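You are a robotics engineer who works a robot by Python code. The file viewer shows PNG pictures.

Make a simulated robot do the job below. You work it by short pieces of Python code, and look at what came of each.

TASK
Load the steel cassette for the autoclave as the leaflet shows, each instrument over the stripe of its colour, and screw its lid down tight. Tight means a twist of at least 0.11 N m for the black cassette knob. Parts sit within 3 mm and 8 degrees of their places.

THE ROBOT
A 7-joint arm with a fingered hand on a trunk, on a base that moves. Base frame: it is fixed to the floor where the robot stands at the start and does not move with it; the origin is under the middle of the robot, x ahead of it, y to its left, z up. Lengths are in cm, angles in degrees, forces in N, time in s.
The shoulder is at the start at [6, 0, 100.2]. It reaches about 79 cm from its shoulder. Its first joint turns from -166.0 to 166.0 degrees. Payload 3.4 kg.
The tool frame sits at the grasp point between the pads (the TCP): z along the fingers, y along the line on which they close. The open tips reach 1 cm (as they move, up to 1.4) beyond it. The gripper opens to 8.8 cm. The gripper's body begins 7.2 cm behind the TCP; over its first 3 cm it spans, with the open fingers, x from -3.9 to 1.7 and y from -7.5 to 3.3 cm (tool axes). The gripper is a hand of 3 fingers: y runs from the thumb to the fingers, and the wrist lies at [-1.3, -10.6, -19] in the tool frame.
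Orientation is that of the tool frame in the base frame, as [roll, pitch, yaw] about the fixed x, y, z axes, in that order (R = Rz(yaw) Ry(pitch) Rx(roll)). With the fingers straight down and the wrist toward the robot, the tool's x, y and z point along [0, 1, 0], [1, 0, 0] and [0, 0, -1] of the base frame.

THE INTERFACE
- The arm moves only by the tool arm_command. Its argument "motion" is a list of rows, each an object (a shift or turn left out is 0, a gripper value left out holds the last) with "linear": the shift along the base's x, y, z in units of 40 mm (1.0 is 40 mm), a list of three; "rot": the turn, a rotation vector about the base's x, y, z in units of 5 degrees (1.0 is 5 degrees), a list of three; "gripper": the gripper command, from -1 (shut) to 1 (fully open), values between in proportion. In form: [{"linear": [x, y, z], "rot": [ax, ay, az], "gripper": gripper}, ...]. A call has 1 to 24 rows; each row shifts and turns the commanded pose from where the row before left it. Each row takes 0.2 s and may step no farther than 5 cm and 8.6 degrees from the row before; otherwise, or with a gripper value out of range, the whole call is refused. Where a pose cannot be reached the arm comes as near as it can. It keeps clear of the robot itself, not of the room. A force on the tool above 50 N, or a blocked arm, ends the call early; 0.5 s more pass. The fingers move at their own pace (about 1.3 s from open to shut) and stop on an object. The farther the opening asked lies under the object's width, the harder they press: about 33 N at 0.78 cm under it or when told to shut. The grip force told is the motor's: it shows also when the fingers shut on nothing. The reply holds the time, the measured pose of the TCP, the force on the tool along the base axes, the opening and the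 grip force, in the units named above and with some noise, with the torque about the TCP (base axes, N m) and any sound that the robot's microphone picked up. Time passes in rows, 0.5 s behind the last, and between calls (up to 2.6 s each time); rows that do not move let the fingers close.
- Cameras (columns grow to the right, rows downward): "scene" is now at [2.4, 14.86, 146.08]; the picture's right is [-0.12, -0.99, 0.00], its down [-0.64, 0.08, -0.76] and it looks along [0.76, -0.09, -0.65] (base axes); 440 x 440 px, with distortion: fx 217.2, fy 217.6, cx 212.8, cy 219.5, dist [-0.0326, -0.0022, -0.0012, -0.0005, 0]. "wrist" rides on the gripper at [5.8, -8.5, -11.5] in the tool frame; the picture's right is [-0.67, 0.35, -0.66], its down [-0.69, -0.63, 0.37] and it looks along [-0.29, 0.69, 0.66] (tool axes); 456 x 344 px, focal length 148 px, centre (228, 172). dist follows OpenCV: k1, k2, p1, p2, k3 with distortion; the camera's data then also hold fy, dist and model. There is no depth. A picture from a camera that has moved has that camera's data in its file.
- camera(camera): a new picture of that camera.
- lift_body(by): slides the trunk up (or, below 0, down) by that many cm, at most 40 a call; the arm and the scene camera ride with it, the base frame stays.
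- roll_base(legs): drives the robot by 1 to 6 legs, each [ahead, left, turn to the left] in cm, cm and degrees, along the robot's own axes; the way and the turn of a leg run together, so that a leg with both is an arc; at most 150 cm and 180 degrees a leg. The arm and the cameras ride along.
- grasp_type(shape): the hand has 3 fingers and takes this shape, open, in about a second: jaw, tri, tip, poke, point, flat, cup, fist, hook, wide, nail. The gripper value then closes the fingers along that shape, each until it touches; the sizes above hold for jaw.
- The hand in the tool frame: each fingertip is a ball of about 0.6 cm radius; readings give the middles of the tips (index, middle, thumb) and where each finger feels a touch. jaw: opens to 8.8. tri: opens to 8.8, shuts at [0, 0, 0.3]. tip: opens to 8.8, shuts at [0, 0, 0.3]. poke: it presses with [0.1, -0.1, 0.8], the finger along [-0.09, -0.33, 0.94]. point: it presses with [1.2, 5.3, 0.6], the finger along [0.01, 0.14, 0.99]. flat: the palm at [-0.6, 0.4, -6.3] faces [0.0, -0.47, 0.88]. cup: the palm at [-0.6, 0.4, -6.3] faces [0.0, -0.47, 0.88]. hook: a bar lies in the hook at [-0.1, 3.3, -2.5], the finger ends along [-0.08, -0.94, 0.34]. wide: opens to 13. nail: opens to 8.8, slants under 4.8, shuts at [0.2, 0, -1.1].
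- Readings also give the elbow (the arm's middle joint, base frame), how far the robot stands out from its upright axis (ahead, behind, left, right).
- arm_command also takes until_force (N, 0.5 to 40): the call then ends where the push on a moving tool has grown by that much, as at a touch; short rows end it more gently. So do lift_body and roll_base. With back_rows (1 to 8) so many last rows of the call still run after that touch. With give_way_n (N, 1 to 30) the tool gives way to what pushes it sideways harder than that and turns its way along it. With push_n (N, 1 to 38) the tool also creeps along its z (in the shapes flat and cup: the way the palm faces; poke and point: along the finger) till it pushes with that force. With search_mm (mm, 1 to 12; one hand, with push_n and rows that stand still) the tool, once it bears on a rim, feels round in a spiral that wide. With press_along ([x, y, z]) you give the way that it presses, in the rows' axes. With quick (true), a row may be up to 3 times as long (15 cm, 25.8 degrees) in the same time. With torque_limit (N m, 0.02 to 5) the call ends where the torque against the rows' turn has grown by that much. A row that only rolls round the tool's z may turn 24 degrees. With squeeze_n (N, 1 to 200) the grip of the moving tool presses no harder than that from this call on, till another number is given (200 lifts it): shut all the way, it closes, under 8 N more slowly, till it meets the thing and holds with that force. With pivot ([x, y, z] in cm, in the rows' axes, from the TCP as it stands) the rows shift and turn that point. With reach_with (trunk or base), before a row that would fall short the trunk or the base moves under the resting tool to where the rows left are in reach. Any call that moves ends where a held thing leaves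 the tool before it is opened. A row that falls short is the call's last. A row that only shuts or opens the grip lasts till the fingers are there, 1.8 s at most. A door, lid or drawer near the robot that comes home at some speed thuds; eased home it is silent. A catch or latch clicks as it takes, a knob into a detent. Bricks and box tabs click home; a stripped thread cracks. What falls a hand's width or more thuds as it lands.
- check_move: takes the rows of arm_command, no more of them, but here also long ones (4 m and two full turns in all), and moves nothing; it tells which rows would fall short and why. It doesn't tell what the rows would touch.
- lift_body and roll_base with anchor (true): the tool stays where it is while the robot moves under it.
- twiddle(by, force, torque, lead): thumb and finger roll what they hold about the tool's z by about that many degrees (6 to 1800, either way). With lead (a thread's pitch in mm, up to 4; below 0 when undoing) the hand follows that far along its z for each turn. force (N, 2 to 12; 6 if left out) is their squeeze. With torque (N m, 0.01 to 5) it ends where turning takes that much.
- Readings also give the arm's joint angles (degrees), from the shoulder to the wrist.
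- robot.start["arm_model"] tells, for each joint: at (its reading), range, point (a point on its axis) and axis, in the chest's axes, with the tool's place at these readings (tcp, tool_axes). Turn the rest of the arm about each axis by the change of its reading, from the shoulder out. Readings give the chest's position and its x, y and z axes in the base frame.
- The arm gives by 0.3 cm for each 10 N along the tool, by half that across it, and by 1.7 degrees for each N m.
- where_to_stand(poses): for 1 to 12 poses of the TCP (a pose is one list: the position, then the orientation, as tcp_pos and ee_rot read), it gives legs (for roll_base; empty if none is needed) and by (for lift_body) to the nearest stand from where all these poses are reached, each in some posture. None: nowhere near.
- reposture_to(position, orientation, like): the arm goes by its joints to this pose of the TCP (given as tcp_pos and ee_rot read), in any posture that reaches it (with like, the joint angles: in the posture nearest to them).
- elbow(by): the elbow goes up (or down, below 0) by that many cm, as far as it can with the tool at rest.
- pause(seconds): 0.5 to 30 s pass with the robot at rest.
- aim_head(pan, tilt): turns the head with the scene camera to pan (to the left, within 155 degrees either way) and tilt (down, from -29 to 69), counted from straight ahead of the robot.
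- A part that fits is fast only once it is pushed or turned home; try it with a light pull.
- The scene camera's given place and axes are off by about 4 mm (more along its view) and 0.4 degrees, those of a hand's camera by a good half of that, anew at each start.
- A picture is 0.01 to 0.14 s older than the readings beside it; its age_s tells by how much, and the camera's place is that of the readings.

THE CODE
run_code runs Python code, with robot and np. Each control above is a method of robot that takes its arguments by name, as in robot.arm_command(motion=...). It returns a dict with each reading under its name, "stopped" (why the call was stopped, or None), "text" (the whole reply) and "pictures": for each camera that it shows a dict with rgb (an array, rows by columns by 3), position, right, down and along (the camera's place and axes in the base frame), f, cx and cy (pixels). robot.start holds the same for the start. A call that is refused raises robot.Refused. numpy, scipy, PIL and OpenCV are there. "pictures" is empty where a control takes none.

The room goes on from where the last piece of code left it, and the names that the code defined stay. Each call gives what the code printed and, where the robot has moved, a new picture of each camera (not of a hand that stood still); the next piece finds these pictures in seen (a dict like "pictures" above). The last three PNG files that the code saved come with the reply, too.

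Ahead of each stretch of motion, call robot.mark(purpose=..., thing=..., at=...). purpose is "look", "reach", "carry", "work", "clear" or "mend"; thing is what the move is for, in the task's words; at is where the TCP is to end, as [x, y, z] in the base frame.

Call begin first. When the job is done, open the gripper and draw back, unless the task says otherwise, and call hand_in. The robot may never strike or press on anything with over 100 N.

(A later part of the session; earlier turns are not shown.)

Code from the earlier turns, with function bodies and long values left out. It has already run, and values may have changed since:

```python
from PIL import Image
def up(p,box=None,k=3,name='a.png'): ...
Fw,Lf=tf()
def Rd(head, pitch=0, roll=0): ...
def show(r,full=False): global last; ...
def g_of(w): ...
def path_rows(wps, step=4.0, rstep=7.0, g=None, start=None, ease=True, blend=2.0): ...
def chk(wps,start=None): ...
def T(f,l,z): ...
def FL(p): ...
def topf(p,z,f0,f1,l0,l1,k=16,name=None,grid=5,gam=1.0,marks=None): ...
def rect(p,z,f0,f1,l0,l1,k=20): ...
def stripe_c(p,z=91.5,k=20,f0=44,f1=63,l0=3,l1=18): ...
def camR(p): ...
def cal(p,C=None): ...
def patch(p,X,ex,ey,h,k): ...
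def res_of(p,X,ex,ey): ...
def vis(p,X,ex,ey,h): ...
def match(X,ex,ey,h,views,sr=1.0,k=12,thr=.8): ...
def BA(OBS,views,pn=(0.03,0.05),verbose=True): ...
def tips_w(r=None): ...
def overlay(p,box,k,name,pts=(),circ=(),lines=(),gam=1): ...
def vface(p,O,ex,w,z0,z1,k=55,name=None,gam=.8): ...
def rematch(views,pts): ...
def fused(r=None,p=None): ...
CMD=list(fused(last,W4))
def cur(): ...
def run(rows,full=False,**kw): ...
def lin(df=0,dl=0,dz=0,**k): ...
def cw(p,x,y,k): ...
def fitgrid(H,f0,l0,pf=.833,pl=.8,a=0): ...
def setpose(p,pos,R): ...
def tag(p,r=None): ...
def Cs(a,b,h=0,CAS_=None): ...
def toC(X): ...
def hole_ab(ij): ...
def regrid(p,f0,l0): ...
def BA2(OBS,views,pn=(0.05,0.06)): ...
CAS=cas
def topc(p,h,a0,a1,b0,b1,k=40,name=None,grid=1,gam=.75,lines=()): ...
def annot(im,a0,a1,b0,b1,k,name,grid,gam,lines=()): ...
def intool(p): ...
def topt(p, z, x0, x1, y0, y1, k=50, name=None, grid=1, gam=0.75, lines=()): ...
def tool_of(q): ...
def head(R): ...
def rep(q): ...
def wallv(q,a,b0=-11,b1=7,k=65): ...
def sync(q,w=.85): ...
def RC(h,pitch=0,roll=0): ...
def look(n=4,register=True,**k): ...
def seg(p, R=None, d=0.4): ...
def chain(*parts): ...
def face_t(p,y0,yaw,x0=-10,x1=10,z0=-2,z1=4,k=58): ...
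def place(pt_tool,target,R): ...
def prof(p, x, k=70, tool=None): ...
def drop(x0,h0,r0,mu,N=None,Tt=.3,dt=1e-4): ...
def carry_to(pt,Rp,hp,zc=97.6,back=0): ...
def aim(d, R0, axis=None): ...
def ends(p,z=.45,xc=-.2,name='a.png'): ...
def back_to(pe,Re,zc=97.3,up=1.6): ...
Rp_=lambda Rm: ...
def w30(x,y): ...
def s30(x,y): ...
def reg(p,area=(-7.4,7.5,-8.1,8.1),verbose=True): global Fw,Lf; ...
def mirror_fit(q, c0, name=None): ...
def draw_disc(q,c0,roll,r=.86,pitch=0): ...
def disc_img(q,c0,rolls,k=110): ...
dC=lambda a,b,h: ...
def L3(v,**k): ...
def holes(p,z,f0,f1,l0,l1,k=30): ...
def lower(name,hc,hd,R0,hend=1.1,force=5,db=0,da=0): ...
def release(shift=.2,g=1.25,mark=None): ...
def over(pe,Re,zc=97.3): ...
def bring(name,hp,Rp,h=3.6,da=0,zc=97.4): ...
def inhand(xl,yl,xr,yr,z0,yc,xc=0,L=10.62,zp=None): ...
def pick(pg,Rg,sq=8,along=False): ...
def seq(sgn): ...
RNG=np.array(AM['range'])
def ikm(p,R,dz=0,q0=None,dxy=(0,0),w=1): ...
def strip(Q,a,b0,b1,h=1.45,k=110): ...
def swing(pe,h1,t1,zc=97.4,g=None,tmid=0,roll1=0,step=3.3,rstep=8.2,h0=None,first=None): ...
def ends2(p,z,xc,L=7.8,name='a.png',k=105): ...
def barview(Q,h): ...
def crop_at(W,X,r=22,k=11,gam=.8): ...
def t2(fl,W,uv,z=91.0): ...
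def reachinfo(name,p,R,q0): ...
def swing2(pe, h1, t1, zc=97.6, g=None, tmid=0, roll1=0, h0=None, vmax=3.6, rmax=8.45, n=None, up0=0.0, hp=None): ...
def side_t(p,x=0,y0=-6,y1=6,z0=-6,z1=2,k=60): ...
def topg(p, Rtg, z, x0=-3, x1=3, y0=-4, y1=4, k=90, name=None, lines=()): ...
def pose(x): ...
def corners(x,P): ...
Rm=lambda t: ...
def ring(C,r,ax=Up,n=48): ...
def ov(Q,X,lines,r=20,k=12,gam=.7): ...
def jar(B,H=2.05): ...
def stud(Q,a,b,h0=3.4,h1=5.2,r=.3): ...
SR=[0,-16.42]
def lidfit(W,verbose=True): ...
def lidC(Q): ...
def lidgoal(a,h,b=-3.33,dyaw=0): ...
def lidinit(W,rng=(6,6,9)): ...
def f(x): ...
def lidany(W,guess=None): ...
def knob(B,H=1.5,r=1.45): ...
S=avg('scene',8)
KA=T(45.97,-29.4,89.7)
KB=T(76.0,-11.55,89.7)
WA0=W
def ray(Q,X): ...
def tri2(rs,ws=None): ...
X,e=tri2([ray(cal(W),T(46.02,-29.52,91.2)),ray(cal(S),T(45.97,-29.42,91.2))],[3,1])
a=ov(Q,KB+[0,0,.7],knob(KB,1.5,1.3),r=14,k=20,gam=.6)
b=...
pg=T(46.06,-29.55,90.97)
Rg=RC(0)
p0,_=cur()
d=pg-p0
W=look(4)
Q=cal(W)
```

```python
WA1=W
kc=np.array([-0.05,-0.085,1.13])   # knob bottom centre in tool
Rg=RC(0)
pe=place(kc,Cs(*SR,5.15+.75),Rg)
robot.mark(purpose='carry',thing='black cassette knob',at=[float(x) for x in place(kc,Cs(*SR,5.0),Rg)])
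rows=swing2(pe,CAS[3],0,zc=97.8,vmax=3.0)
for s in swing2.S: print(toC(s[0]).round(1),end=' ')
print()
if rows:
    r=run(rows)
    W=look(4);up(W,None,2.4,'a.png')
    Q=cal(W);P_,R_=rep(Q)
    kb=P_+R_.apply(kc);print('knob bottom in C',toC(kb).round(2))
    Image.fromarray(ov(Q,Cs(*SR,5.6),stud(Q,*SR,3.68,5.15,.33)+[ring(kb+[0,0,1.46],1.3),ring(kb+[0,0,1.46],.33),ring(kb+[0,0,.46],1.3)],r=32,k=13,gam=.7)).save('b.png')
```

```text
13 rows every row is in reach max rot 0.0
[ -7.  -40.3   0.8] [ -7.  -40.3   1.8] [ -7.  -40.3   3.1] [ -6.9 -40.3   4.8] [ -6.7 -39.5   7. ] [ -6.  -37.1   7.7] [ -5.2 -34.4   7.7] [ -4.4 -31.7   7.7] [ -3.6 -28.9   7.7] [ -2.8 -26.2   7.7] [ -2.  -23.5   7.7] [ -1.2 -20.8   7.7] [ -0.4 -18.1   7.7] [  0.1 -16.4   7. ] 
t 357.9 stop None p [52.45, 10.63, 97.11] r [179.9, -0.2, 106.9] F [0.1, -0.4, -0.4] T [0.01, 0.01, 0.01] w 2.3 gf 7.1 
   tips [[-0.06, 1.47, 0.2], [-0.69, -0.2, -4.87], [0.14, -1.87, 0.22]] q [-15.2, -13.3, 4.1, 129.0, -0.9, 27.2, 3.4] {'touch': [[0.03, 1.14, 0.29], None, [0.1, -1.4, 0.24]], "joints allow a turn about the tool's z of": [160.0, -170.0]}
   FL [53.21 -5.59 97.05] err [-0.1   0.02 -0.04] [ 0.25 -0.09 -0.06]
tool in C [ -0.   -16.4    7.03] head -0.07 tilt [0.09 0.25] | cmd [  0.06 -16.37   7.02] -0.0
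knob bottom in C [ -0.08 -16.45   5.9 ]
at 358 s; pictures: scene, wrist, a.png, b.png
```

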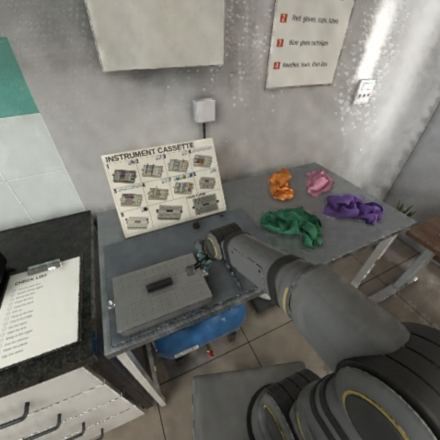

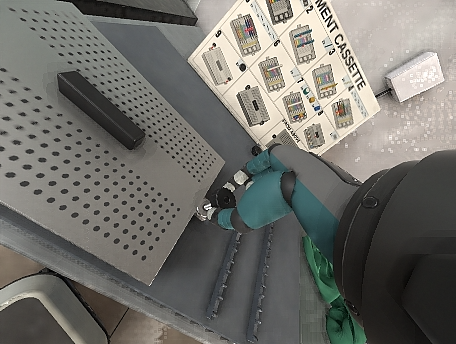

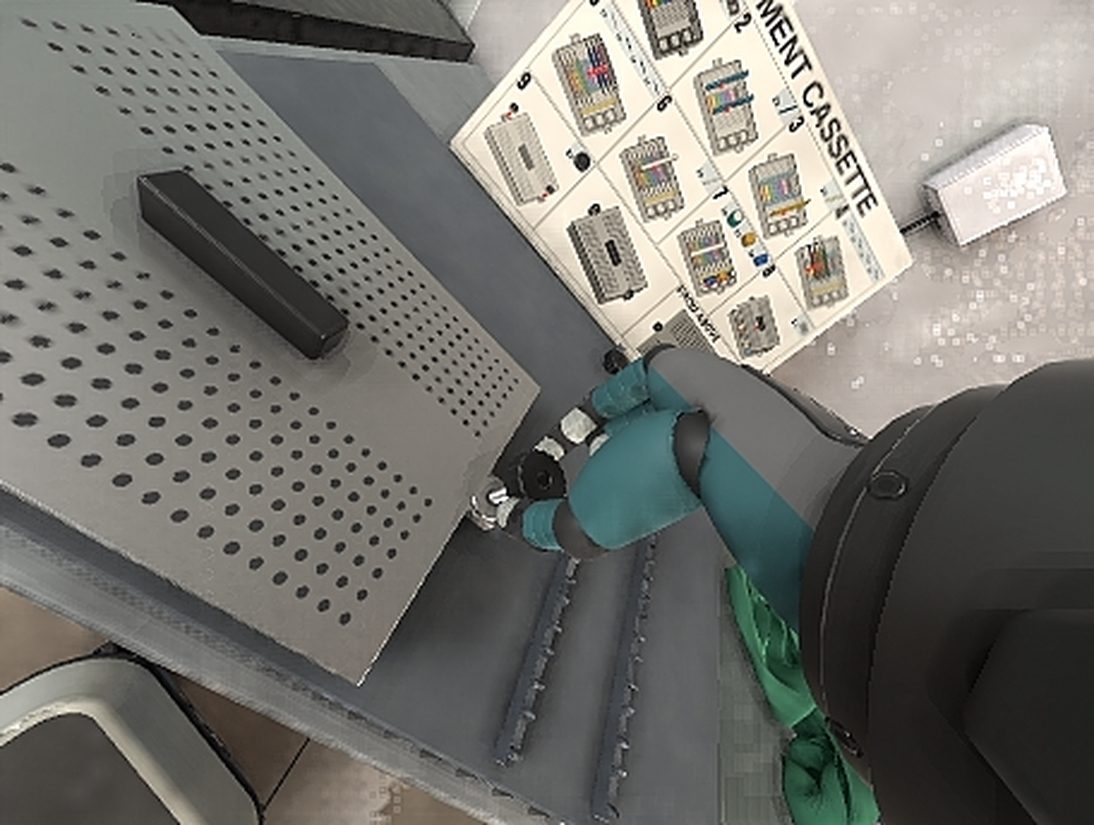

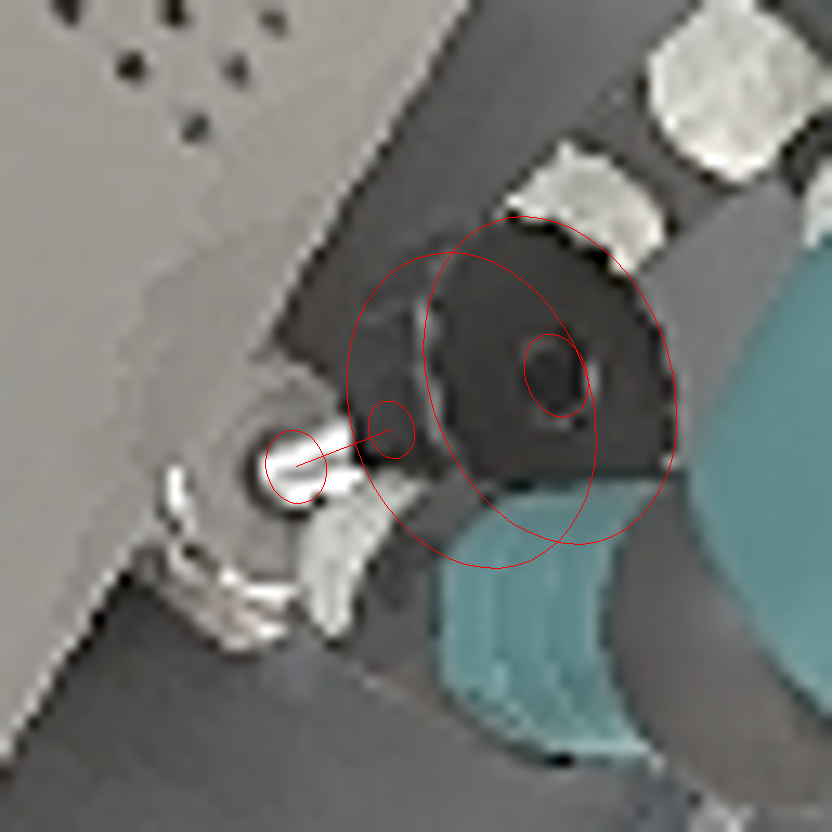

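```python
kc=np.array([-0.05,-0.11,1.13])
P_,R_=tool_of(Q);kb=P_+R_.apply(kc);e=Cs(*SR,5.15)-kb;print(toC(kb),e)
side=e*[1,1,0]
rows=[L3(side+[0,0,-.3]),L3([0,0,-.25])]+[L3([0,0,-.15])]*6
r=run(rows,until_force=2.0,full=True)
W=look(4)
Q=cal(W);P_,R_=rep(Q)
kb=P_+R_.apply(kc);print('knob bottom in C',toC(kb).round(2))
Image.fromarray(ov(Q,Cs(*SR,5.6),stud(Q,*SR,3.68,5.15,.33)+[ring(kb+[0,0,1.46],1.3),ring(kb+[0,0,1.46],.33),ring(kb+[0,0,.46],1.3)],r=32,k=13,gam=.7)).save('b.png')
```

```text
[ -0.10856372 -16.44941058   5.89693555] [ 0.09527712  0.05977739 -0.74693555]
t: 360.0
tcp_pos: [52.68, 10.7, 95.72]
ee_rot: [179.9, -0.2, 106.9]
wrist_force: [0.2, 0.2, 0.0]
torque: [0.01, -0.02, -0.02]
width: 2.3
gripper_force: 6.8
shape: tip
fingertips: [[-0.06, 1.47, 0.2], [-0.69, -0.2, -4.87], [0.14, -1.87, 0.22]]
touch: [[0.02, 1.2, 0.28], -, [0.01, -1.39, 0.13]]
joint angles: [-15.0, -11.6, 4.3, 130.2, -1.2, 24.3, 3.6]
elbow: [15.95, -3.13, 126.62]
joints allow a turn about the tool's z of: [0.0, 0.0]
trunk travel left (down, up): [-47.6, 11.4]
robot x, y, heading: [11.8, -3.1, 0.0]
stands out: [45.1, 26.6, 26.6, 26.6]
chest position: [11.34, -2.88, 100.19]
chest axes: [[1.0, 0.0, 0.0007], [0.0, 1.0, -0.0007], [-0.0007, 0.0007, 1.0]]
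head pan, tilt: [-6.7, 40.4]
   FL [53.43 -5.6  95.65] err [ 0.04 -0.03  0.02] [ 0.22 -0.1  -0.04]
tool in C [  0.21 -16.39   5.64] head -0.03 tilt [0.11 0.22] | cmd [  0.18 -16.34   5.58] -0.0
knob bottom in C [  0.1  -16.43   4.51]
at 360 s; pictures: scene, wrist, b.png
```

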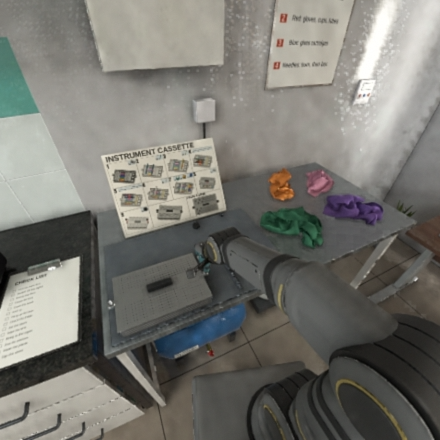

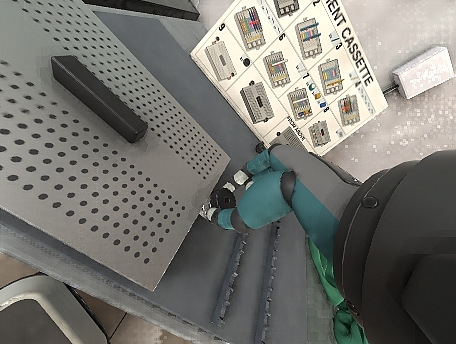

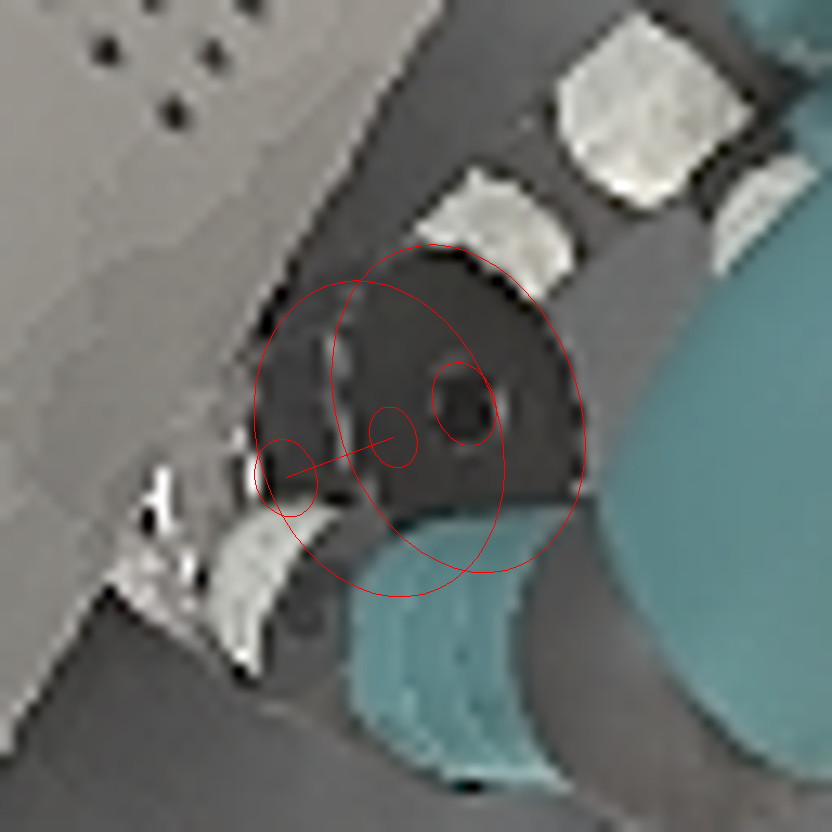

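```python
rows=[L3(dC(-.04,0,-.15))]+[L3([0,0,-.13])]*5
r=run(rows,until_force=2.0,full=True)
W=look(4)
Q=cal(W);P_,R_=rep(Q)
kb=P_+R_.apply(kc);print('knob bottom in C',toC(kb).round(2))
Image.fromarray(ov(Q,Cs(*SR,5.0),stud(Q,*SR,3.68,5.15,.33)+[ring(kb+[0,0,1.46],1.3),ring(kb+[0,0,1.46],.33),ring(kb+[0,0,.46],1.3)],r=32,k=13,gam=.7)).save('b.png')
for ang in (20,45,90):
    print(robot.check_move(motion=[{'rot':[0,0,-ang/5]}])['text'])
```

```text
t: 361.9
tcp_pos: [52.52, 10.69, 95.14]
ee_rot: [179.9, -0.2, 106.8]
wrist_force: [-0.3, 1.3, 1.3]
torque: [0.03, 0.02, 0.01]
width: 2.31
gripper_force: 6.6
shape: tip
fingertips: [[-0.06, 1.47, 0.2], [-0.69, -0.2, -4.87], [0.14, -1.87, 0.22]]
touch: [[0.0, 1.05, 0.27], -, [0.0, -1.56, 0.22]]
joint angles: [-14.9, -11.1, 4.4, 130.9, -1.3, 23.1, 3.8]
elbow: [15.96, -2.91, 126.75]
joints allow a turn about the tool's z of: [0.0, 0.0]
trunk travel left (down, up): [-47.6, 11.4]
robot x, y, heading: [11.8, -3.1, 0.0]
stands out: [45.0, 26.6, 26.6, 26.6]
chest position: [11.33, -2.86, 100.19]
chest axes: [[1.0, 0.0, 0.0008], [0.0, 1.0, -0.0009], [-0.0008, 0.0009, 1.0]]
head pan, tilt: [-6.7, 40.4]
stopped in row 6: the force on the tool changed by as much as was asked; the commanded pose now lies on the row's line, as far along as the tool got
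   FL [53.34 -5.58 95.07] err [-0.02  0.    0.24] [ 0.25 -0.1  -0.13]
tool in C [  0.17 -16.43   5.09] head -0.11 tilt [0.12 0.23] | cmd [  0.11 -16.34   5.01] -0.0
knob bottom in C [  0.06 -16.47   3.96]
every row is in reach
fingertips at the last pose, as now bent (base frame): [[54.1, 10.6, 94.8], [52.4, 10.0, 100.0], [50.7, 10.9, 94.9]]
every row is in reach
fingertips at the last pose, as now bent (base frame): [[54.0, 10.0, 94.8], [52.1, 10.1, 100.0], [51.0, 11.6, 94.9]]
every row is in reach
fingertips at the last pose, as now bent (base frame): [[53.1, 9.2, 94.8], [51.9, 10.6, 100.0], [52.2, 12.5, 94.9]]
at 362 s; pictures: scene, wrist, b.png
```

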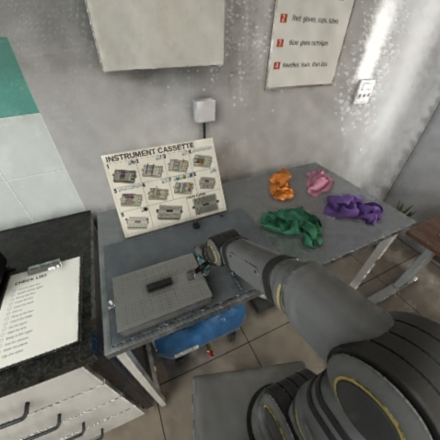

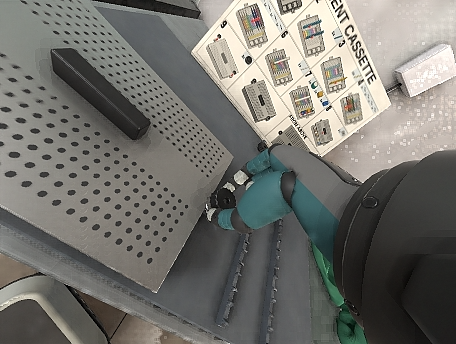

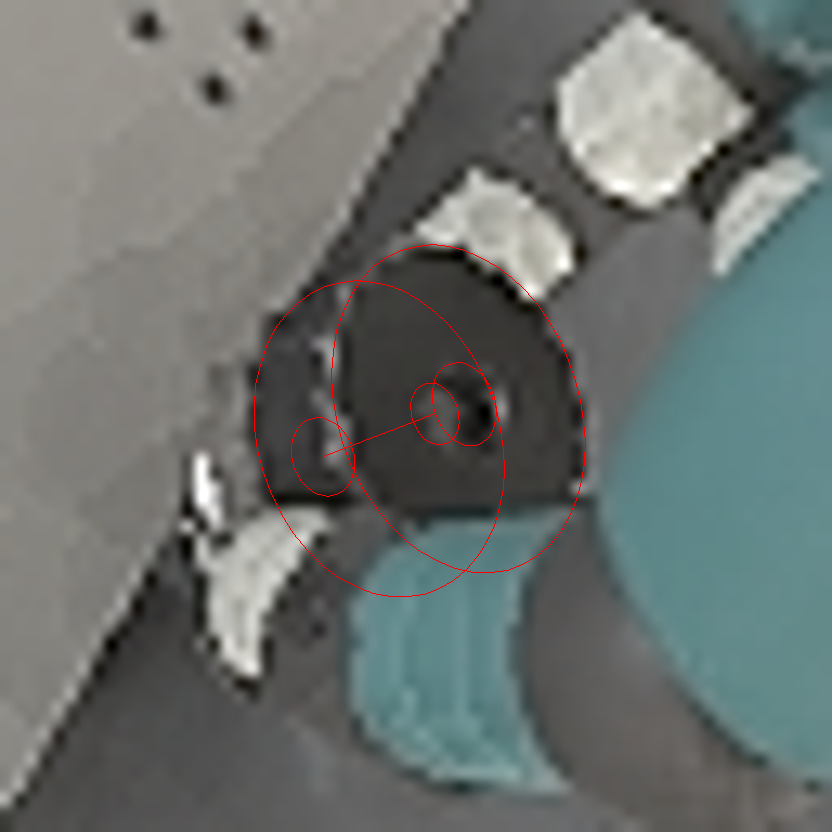

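```python
robot.mark(purpose='work',thing='black cassette knob',at=[float(x) for x in Cs(.11,-16.37,4.8)])
WA2=W
r=show(robot.twiddle(by=450,force=8,torque=0.16,lead=1.0),True)
p,R=fused();CMD[0]=p;CMD[1]=R
W=look(4)
Q=cal(W);P_,R_=rep(Q)
def kn(S_,hb):
    B=Cs(*S_,hb);return [ring(B+[0,0,1.46],1.3),ring(B+[0,0,1.46],.33),ring(B+[0,0,.46],1.3)]
Image.fromarray(ov(Q,Cs(*SR,5.0),kn(SR,3.68),r=32,k=13,gam=.7)).save('b.png')
```

```text
t: 388.2
tcp_pos: [52.64, 10.67, 94.96]
ee_rot: [179.9, -0.2, 106.9]
wrist_force: [-0.9, 0.5, 0.1]
torque: [-0.01, -0.01, -0.01]
width: 2.88
gripper_force: 0.0
shape: tip
fingertips: [[0.54, 1.91, 0.39], [-0.67, -0.24, -4.32], [-0.62, -2.23, 0.31]]
joint angles: [-14.9, -11.0, 4.4, 131.1, -1.3, 22.9, 3.8]
elbow: [16.07, -3.05, 126.44]
trunk travel left (down, up): [-47.6, 11.4]
robot x, y, heading: [11.8, -3.09, 0.0]
stands out: [45.0, 26.6, 26.6, 26.6]
chest position: [11.35, -2.88, 100.19]
chest axes: [[1.0, 0.0, 0.0006], [0.0, 1.0, -0.0007], [-0.0006, 0.0007, 1.0]]
head pan, tilt: [-6.7, 40.4]
fingers rolled: 449.0
strokes: 13
tool in C [  0.17 -16.33   4.87] head -0.06 tilt [0.09 0.25] | cmd [  0.15 -16.38   4.84] -0.08
at 388 s; pictures: scene, wrist, b.png
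```

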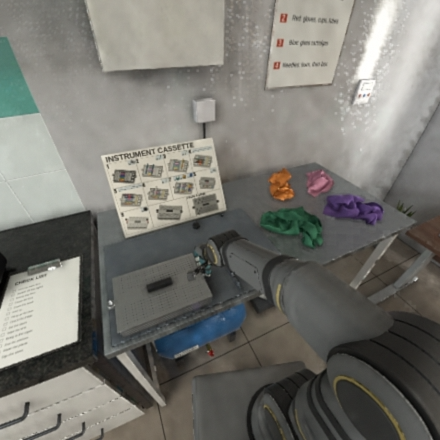

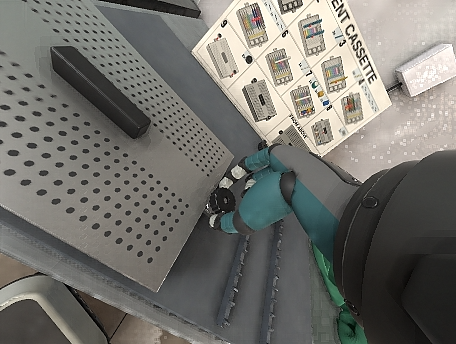

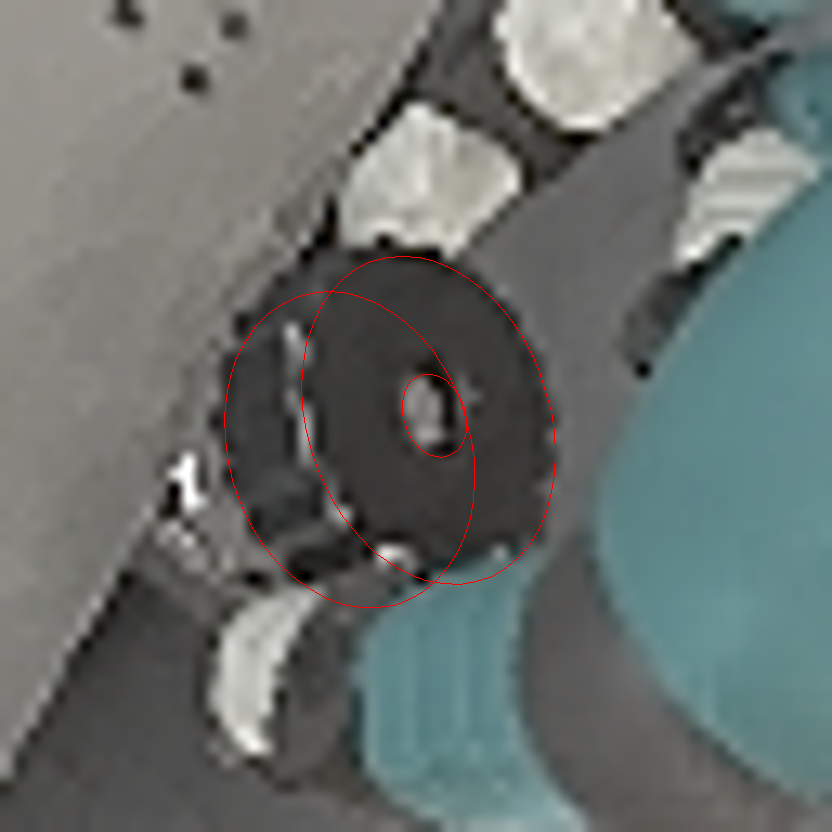

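```python
WA3=W
r=show(robot.twiddle(by=540,force=8,torque=0.16,lead=1.0),True)
p,R=fused();CMD[0]=p;CMD[1]=R
W=look(4)
Q=cal(W);P_,R_=rep(Q)
Image.fromarray(ov(Q,Cs(*SR,5.0),kn(SR,3.68),r=32,k=13,gam=.7)).save('b.png')
```

```text
t: 423.7
tcp_pos: [52.54, 10.48, 94.9]
ee_rot: [179.9, -0.2, 106.9]
wrist_force: [0.0, 1.1, -0.1]
mean force: [0.37, 0.49, 0.11]
torque: [-0.02, -0.01, 0.02]
width: 2.05
gripper_force: 9.2
shape: tip
fingertips: [[-0.01, 1.5, 0.31], [-0.71, -0.21, -4.91], [-0.12, -1.99, 0.28]]
touch: [[0.09, 1.13, 0.35], -, [0.0, -1.51, 0.22]]
joint angles: [-14.9, -10.8, 4.3, 131.2, -1.2, 22.5, 3.5]
elbow: [16.16, -2.93, 126.65]
trunk travel left (down, up): [-47.6, 11.4]
robot x, y, heading: [11.8, -3.1, 0.0]
stands out: [45.1, 26.6, 26.6, 26.6]
chest position: [11.35, -2.87, 100.19]
chest axes: [[1.0, 0.0, 0.0006], [0.0, 1.0, -0.0007], [-0.0006, 0.0007, 1.0]]
head pan, tilt: [-6.7, 40.4]
fingers rolled: 462.0
strokes: 13
stopped: the wrist has no room to roll
tool in C [  0.18 -16.46   4.68] head 0.01 tilt [0.12 0.25] | cmd [  0.1  -16.48   4.75] -0.03
at 424 s; pictures: scene, wrist, b.png
```

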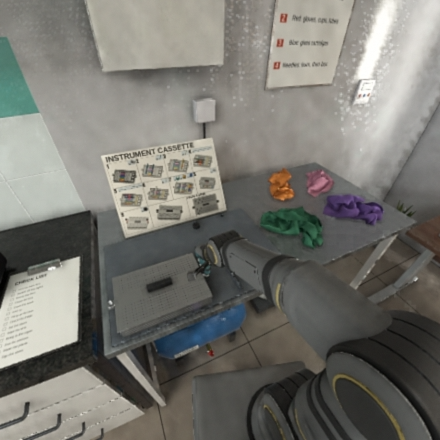

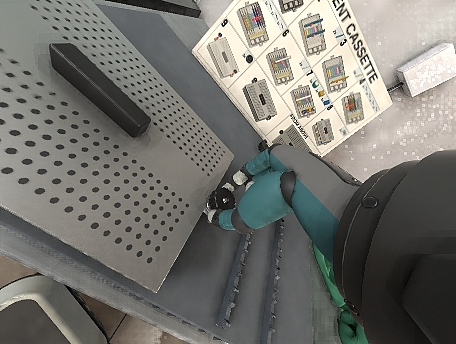

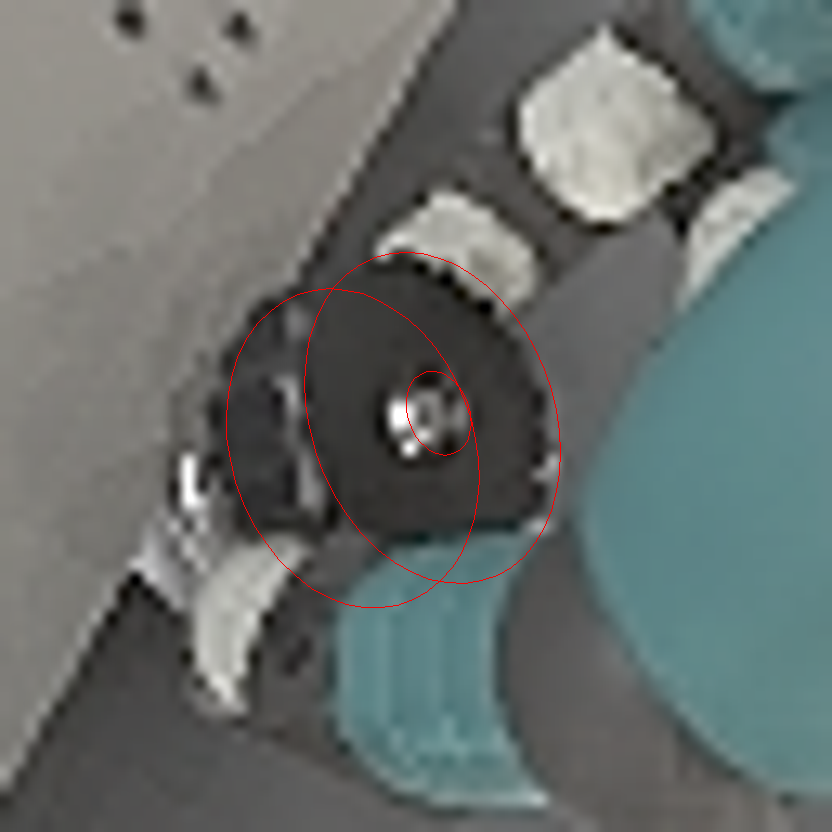

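```python
WA4=W
def tq(n=8):
    v=[];f=[]
    for i in range(n):
        q=robot.camera(camera='wrist')
        if 'torque' in q: v.append(q['torque']);f.append(q['wrist_force'])
    return (np.mean(v,0).round(3),np.mean(f,0).round(2),len(v)) if v else None
print(tq())
piv=(Cs(*SR,0)-P_)*[1,1,0];print(piv)
rows=[dict(gripper=-1)]+[dict(rot=[0,0,-3/5])]*14
r=show(robot.arm_command(motion=rows,squeeze_n=14,torque_limit=0.16,pivot=[float(x) for x in piv]),True)
print(tq())
p,R=fused();CMD[0]=p;CMD[1]=R
W=look(4)
Q=cal(W);P_,R_=rep(Q)
Image.fromarray(ov(Q,Cs(*SR,5.0),kn(SR,3.6),r=32,k=13,gam=.7)).save('b.png')
```

```text
None
[-0.18599377 -0.01458033 -0.        ]
t: 425.8
tcp_pos: [52.53, 10.5, 94.88]
ee_rot: [179.8, -0.1, 92.4]
wrist_force: [1.0, 0.4, -0.3]
torque: [0.02, 0.0, 0.24]
width: 2.05
gripper_force: 14.0
shape: tip
fingertips: [[0.13, 1.4, 0.33], [-0.71, -0.21, -4.91], [-0.43, -1.9, 0.19]]
touch: [[0.08, 1.15, 0.37], -, [-0.21, -1.63, 0.29]]
joint angles: [-4.1, -11.0, 19.8, 130.8, -21.9, 26.3, 39.3]
elbow: [15.65, -1.86, 126.71]
joints allow a turn about the tool's z of: [140.0, 0.0]
trunk travel left (down, up): [-47.6, 11.4]
robot x, y, heading: [11.8, -3.1, 0.0]
stands out: [44.8, 26.6, 26.6, 26.6]
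chest position: [11.38, -2.87, 100.19]
chest axes: [[1.0, 0.0, 0.0003], [0.0, 1.0, -0.0008], [-0.0003, 0.0008, 1.0]]
head pan, tilt: [-6.7, 40.4]
stopped in row 7: the torque grew by the amount asked; the commanded pose is now the measured one
None
tool in C [  0.16 -16.47   4.71] head -14.58 tilt [0.26 0.1 ] | cmd [  0.09 -16.47   4.73] -14.6
at 426 s; pictures: scene, wrist, b.png
```

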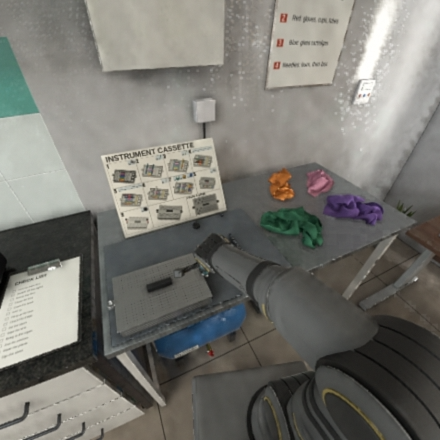

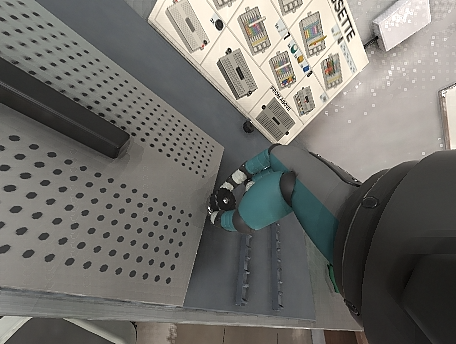

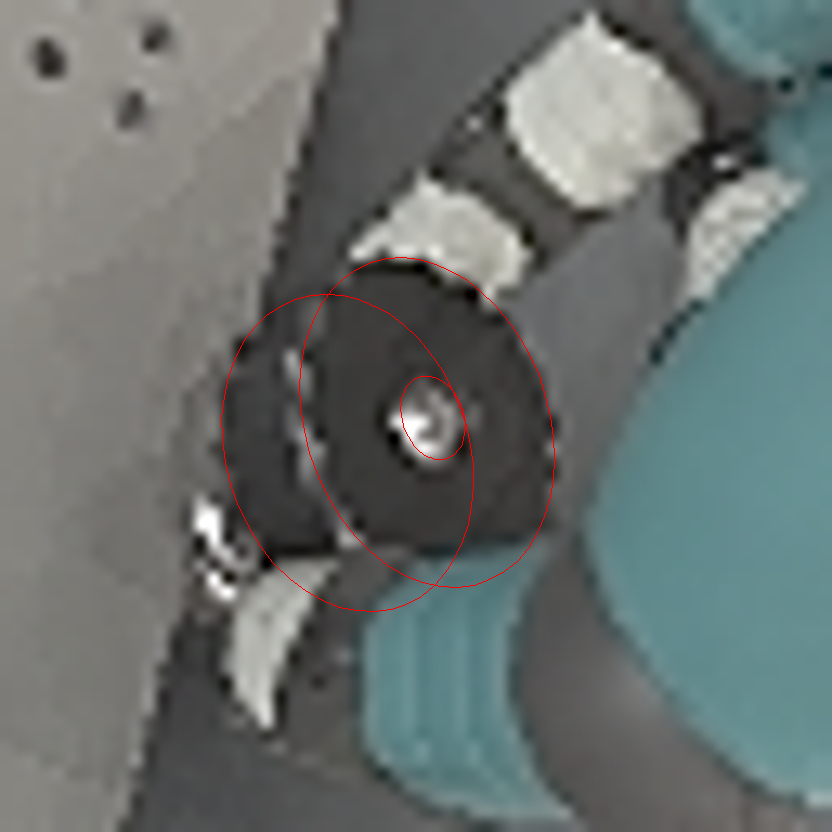

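```python
WA5=W
a=topf(cal(W),89.7,70,86,-20,-3,k=40,grid=2,gam=.6);b=topf(cal(WA0),89.7,70,86,-20,-3,k=40,grid=2,gam=.6)
Image.fromarray(np.hstack([np.array(a),np.array(b)])).save('a.png')
Image.fromarray(np.hstack([ov(cal(w),KB+[0,0,.7],knob(KB,1.5,1.3),r=20,k=14,gam=.6) for w in (W,WA0)])).save('b.png')
pB=T(76.0,-11.55,93.2)
chk([(cur()[0]+[0,0,2.5],None),(pB+[0,0,3],RC(0)),(pB-[0,0,2.3],RC(0))])
```

```text
every row is in reach
fingertips at the last pose, as now bent (base frame): [[77.3, 12.4, 90.6], [76.0, 11.1, 95.8], [74.3, 10.9, 90.7]]
at 426 s; pictures: scene, wrist, a.png, b.png
```

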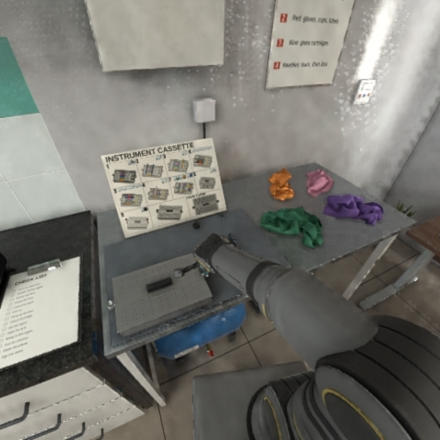

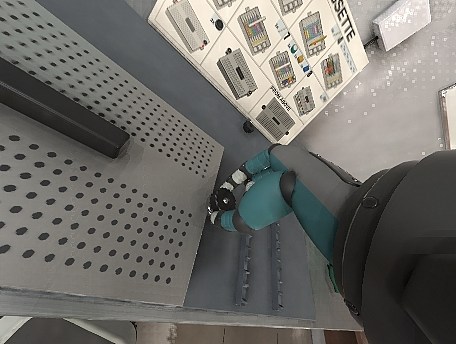

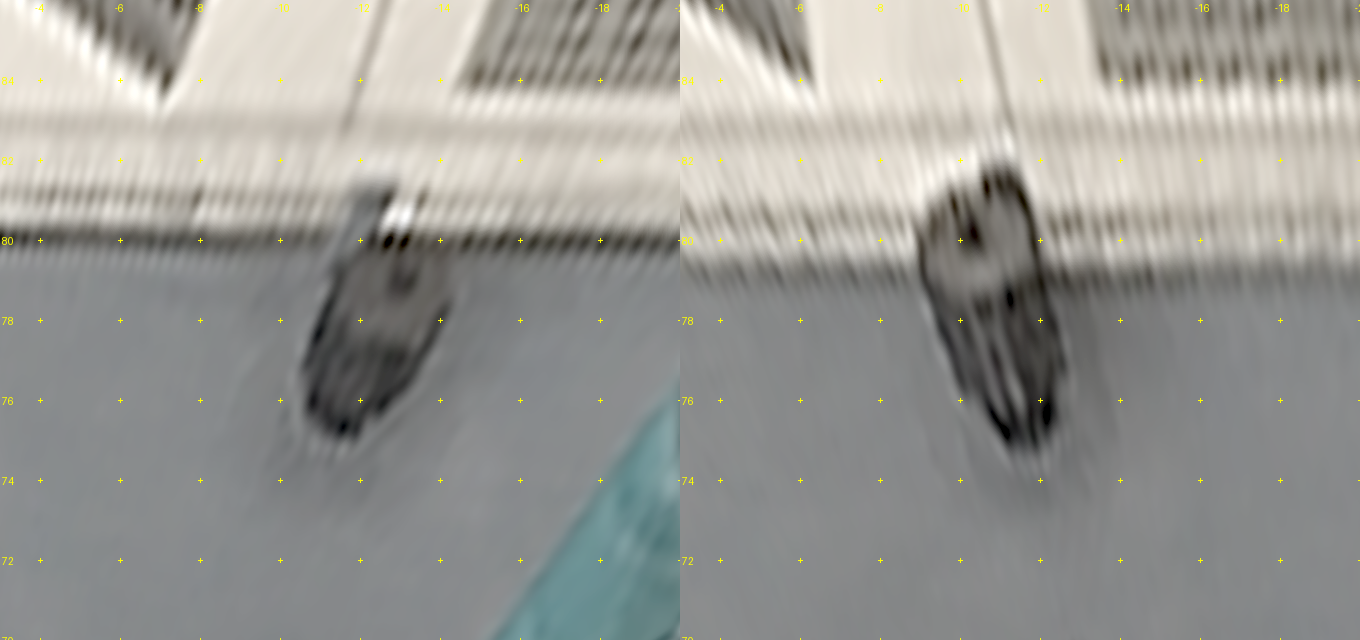

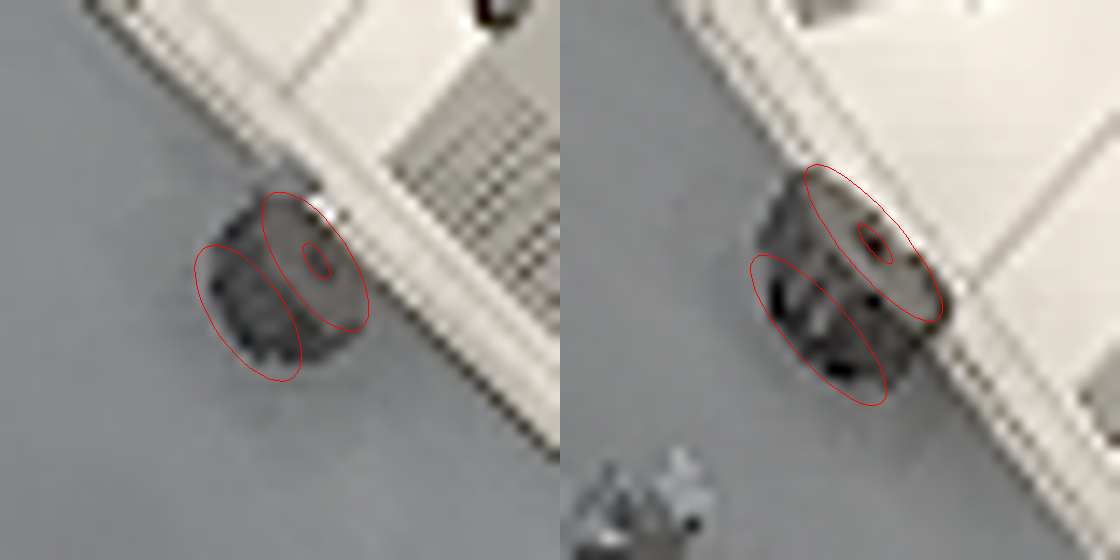

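```python
robot.mark(purpose='clear',thing='black cassette knob',at=[float(x) for x in cur()[0]+[0,0,2.2]])
r=run([dict(gripper=g_of(3.5)),L3([0,0,.7]),L3([0,0,1.3])])
robot.mark(purpose='reach',thing='second black cassette knob',at=[float(x) for x in T(76.0,-11.55,90.9)])
hB=CAS[3]-15
rows=swing2(T(76.0,-11.55,93.1),hB,0,zc=97.6,vmax=3.4)
for s in swing2.S: print(FL(s[0]).round(1),end=' ')
print()
if rows:
    r=run(rows)
    W=look(4);up(W,None,2.4,'a.png')
    Q=cal(W);rep(Q);print(FL(tool_of(Q)[0]).round(2))
    topf(Q,91.15,72,82,-16,-7,k=80,name='b.png',grid=1,gam=.6,marks=[FL(tool_of(Q)[0])])
    up(W,(170,140,270,240),8,'c.png')
```

```text
t 427.9 stop None p [52.7, 10.62, 96.68] r [179.8, -0.2, 92.1] F [0.2, -0.5, -0.2] T [0.0, 0.04, -0.02] w 3.51 gf 0.0 
   tips [[0.07, 2.43, 0.45], [-0.81, -0.27, -4.04], [0.02, -2.53, 0.15]] q [-5.3, -12.7, 18.3, 128.3, -18.6, 30.1, 35.7] {"joints allow a turn about the tool's z of": [140.0, -190.0]}
   FL [53.45 -5.67 96.73] err [ 0.13  0.03 -0.05] [ 0.05 -0.05 -0.25]
10 rows every row is in reach max rot 0.09
[53.4 -5.7 96.8] [55.3 -6.2 97.6] [58.3 -7.  97.6] [61.3 -7.8 97.6] [64.4 -8.5 97.6] [67.4 -9.3 97.6] [ 70.4 -10.1  97.6] [ 73.5 -10.9  97.6] [ 75.8 -11.5  96.3] [ 76.  -11.6  94.3] [ 76.  -11.6  93.1] 
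t 430.3 stop None p [75.99, 11.72, 93.18] r [-179.7, -0.1, 91.5] F [0.7, 0.0, 0.1] T [-0.01, -0.01, 0.0] w 3.51 gf 0.0 
   tips [[0.07, 2.43, 0.45], [-0.81, -0.27, -4.04], [0.02, -2.53, 0.15]] q [-6.5, 39.8, 13.9, 68.3, -26.7, 38.9, 28.8] {"joints allow a turn about the tool's z of": [50.0, -60.0]}
   FL [ 76.04 -11.64  93.2 ] err [ 0.04 -0.09  0.1 ] [ 0.17  0.25 -0.44]
tool in C [ 22.91 -22.15   3.12] head -15.42 tilt [-0.23  0.15] | cmd [ 22.83 -22.16   3.07] -15.0
[ 76.09 -11.57  93.18]
at 430 s; pictures: scene, wrist, a.png, b.png, c.png
```

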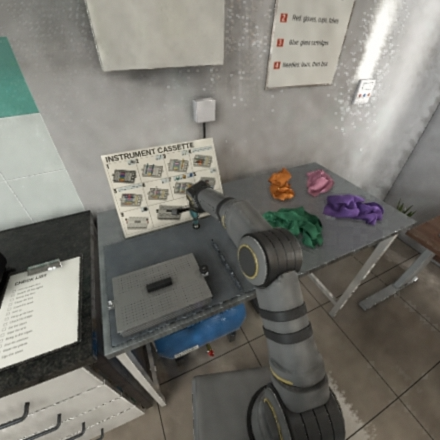

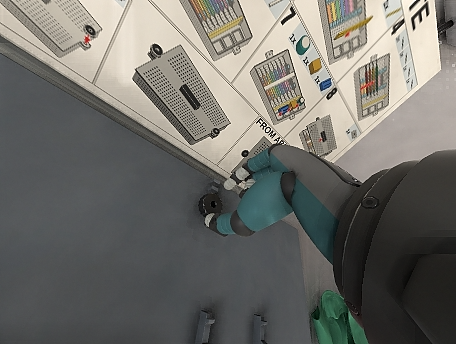

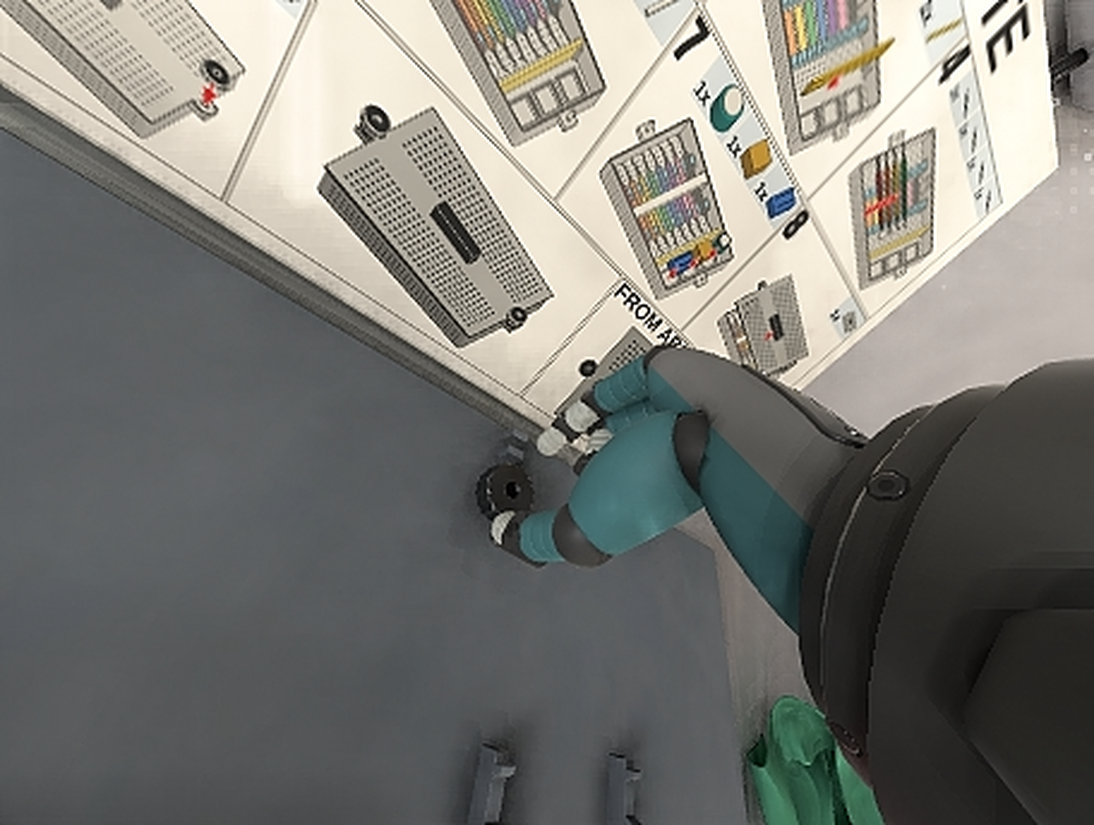

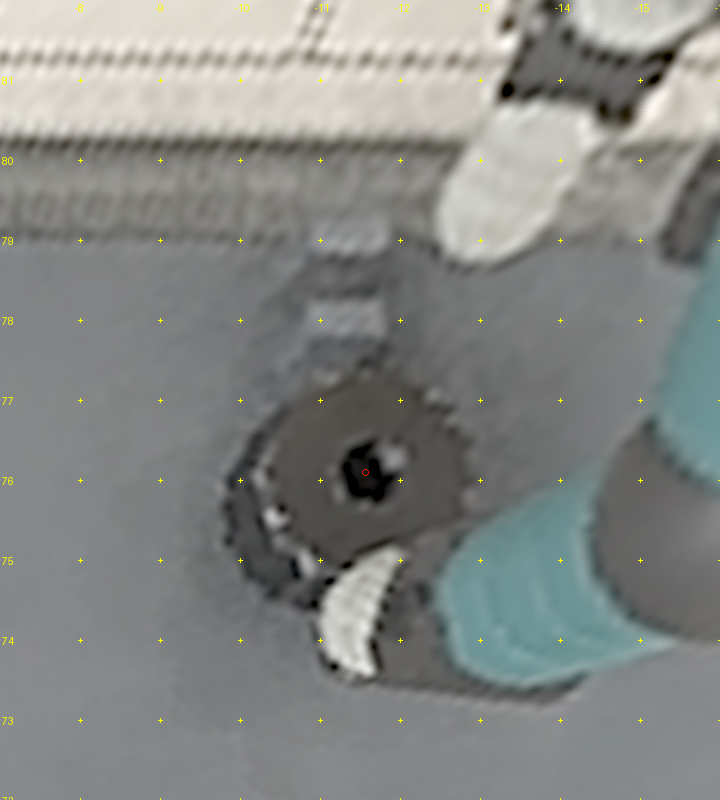

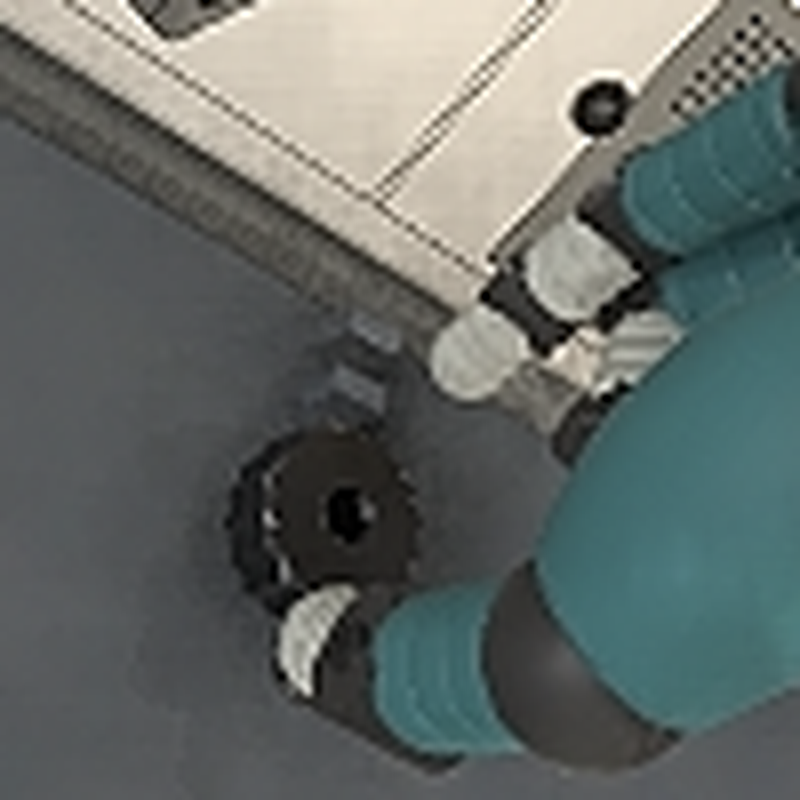

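```python
WB0=W
sync(cal(W),.7)
hB=CAS[3]-43;Rg=Rd(hB)
pg=place([-.03,-.09,0],T(76.12,-11.6,90.86),Rg)
p0,_=cur();d=pg-p0
chk([(p0+d*[1,1,.45],Rg),(pg,Rg)])
rows=path_rows([(p0+d*[1,1,.45],Rg)],step=.6,rstep=7.5,ease=False)
rows+=path_rows([(pg,Rg)],step=.45,ease=False,start=(p0+d*[1,1,.45],Rg))
r=run(rows,until_force=3)
W=look(4);Q=cal(W);rep(Q);print(FL(tool_of(Q)[0]).round(2),FL(pg).round(2))
topf(Q,91.15,72,82,-16,-7,k=80,name='b.png',grid=1,gam=.6,marks=[FL(tool_of(Q)[0])])
up(W,(170,150,270,250),8,'a.png')
```

```text
every row is in reach
fingertips at the last pose, as now bent (base frame): [[78.3, 10.7, 90.5], [75.5, 11.2, 94.9], [73.9, 12.9, 90.6]]
t 432.6 stop None p [76.23, 11.76, 90.77] r [179.8, -0.3, 64.1] F [0.0, -0.4, 0.3] T [0.02, 0.01, -0.02] w 3.51 gf 0.1 
   tips [[0.07, 2.43, 0.45], [-0.81, -0.27, -4.04], [0.02, -2.53, 0.15]] q [-21.1, 46.1, -1.4, 61.5, -33.2, 49.9, 63.1] {"joints allow a turn about the tool's z of": [30.0, -90.0]}
   FL [ 76.25 -11.7   90.76] err [ 0.04 -0.06 -0.1 ] [ 0.07 -0.27  0.11]
tool in C [ 22.99 -22.24   0.76] head -42.85 tilt [0.26 0.04] | cmd [ 23.04 -22.24   0.78] -43.0
[ 76.17 -11.66  90.82] [ 76.21 -11.64  90.86]
at 433 s; pictures: scene, wrist, b.png, a.png
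```

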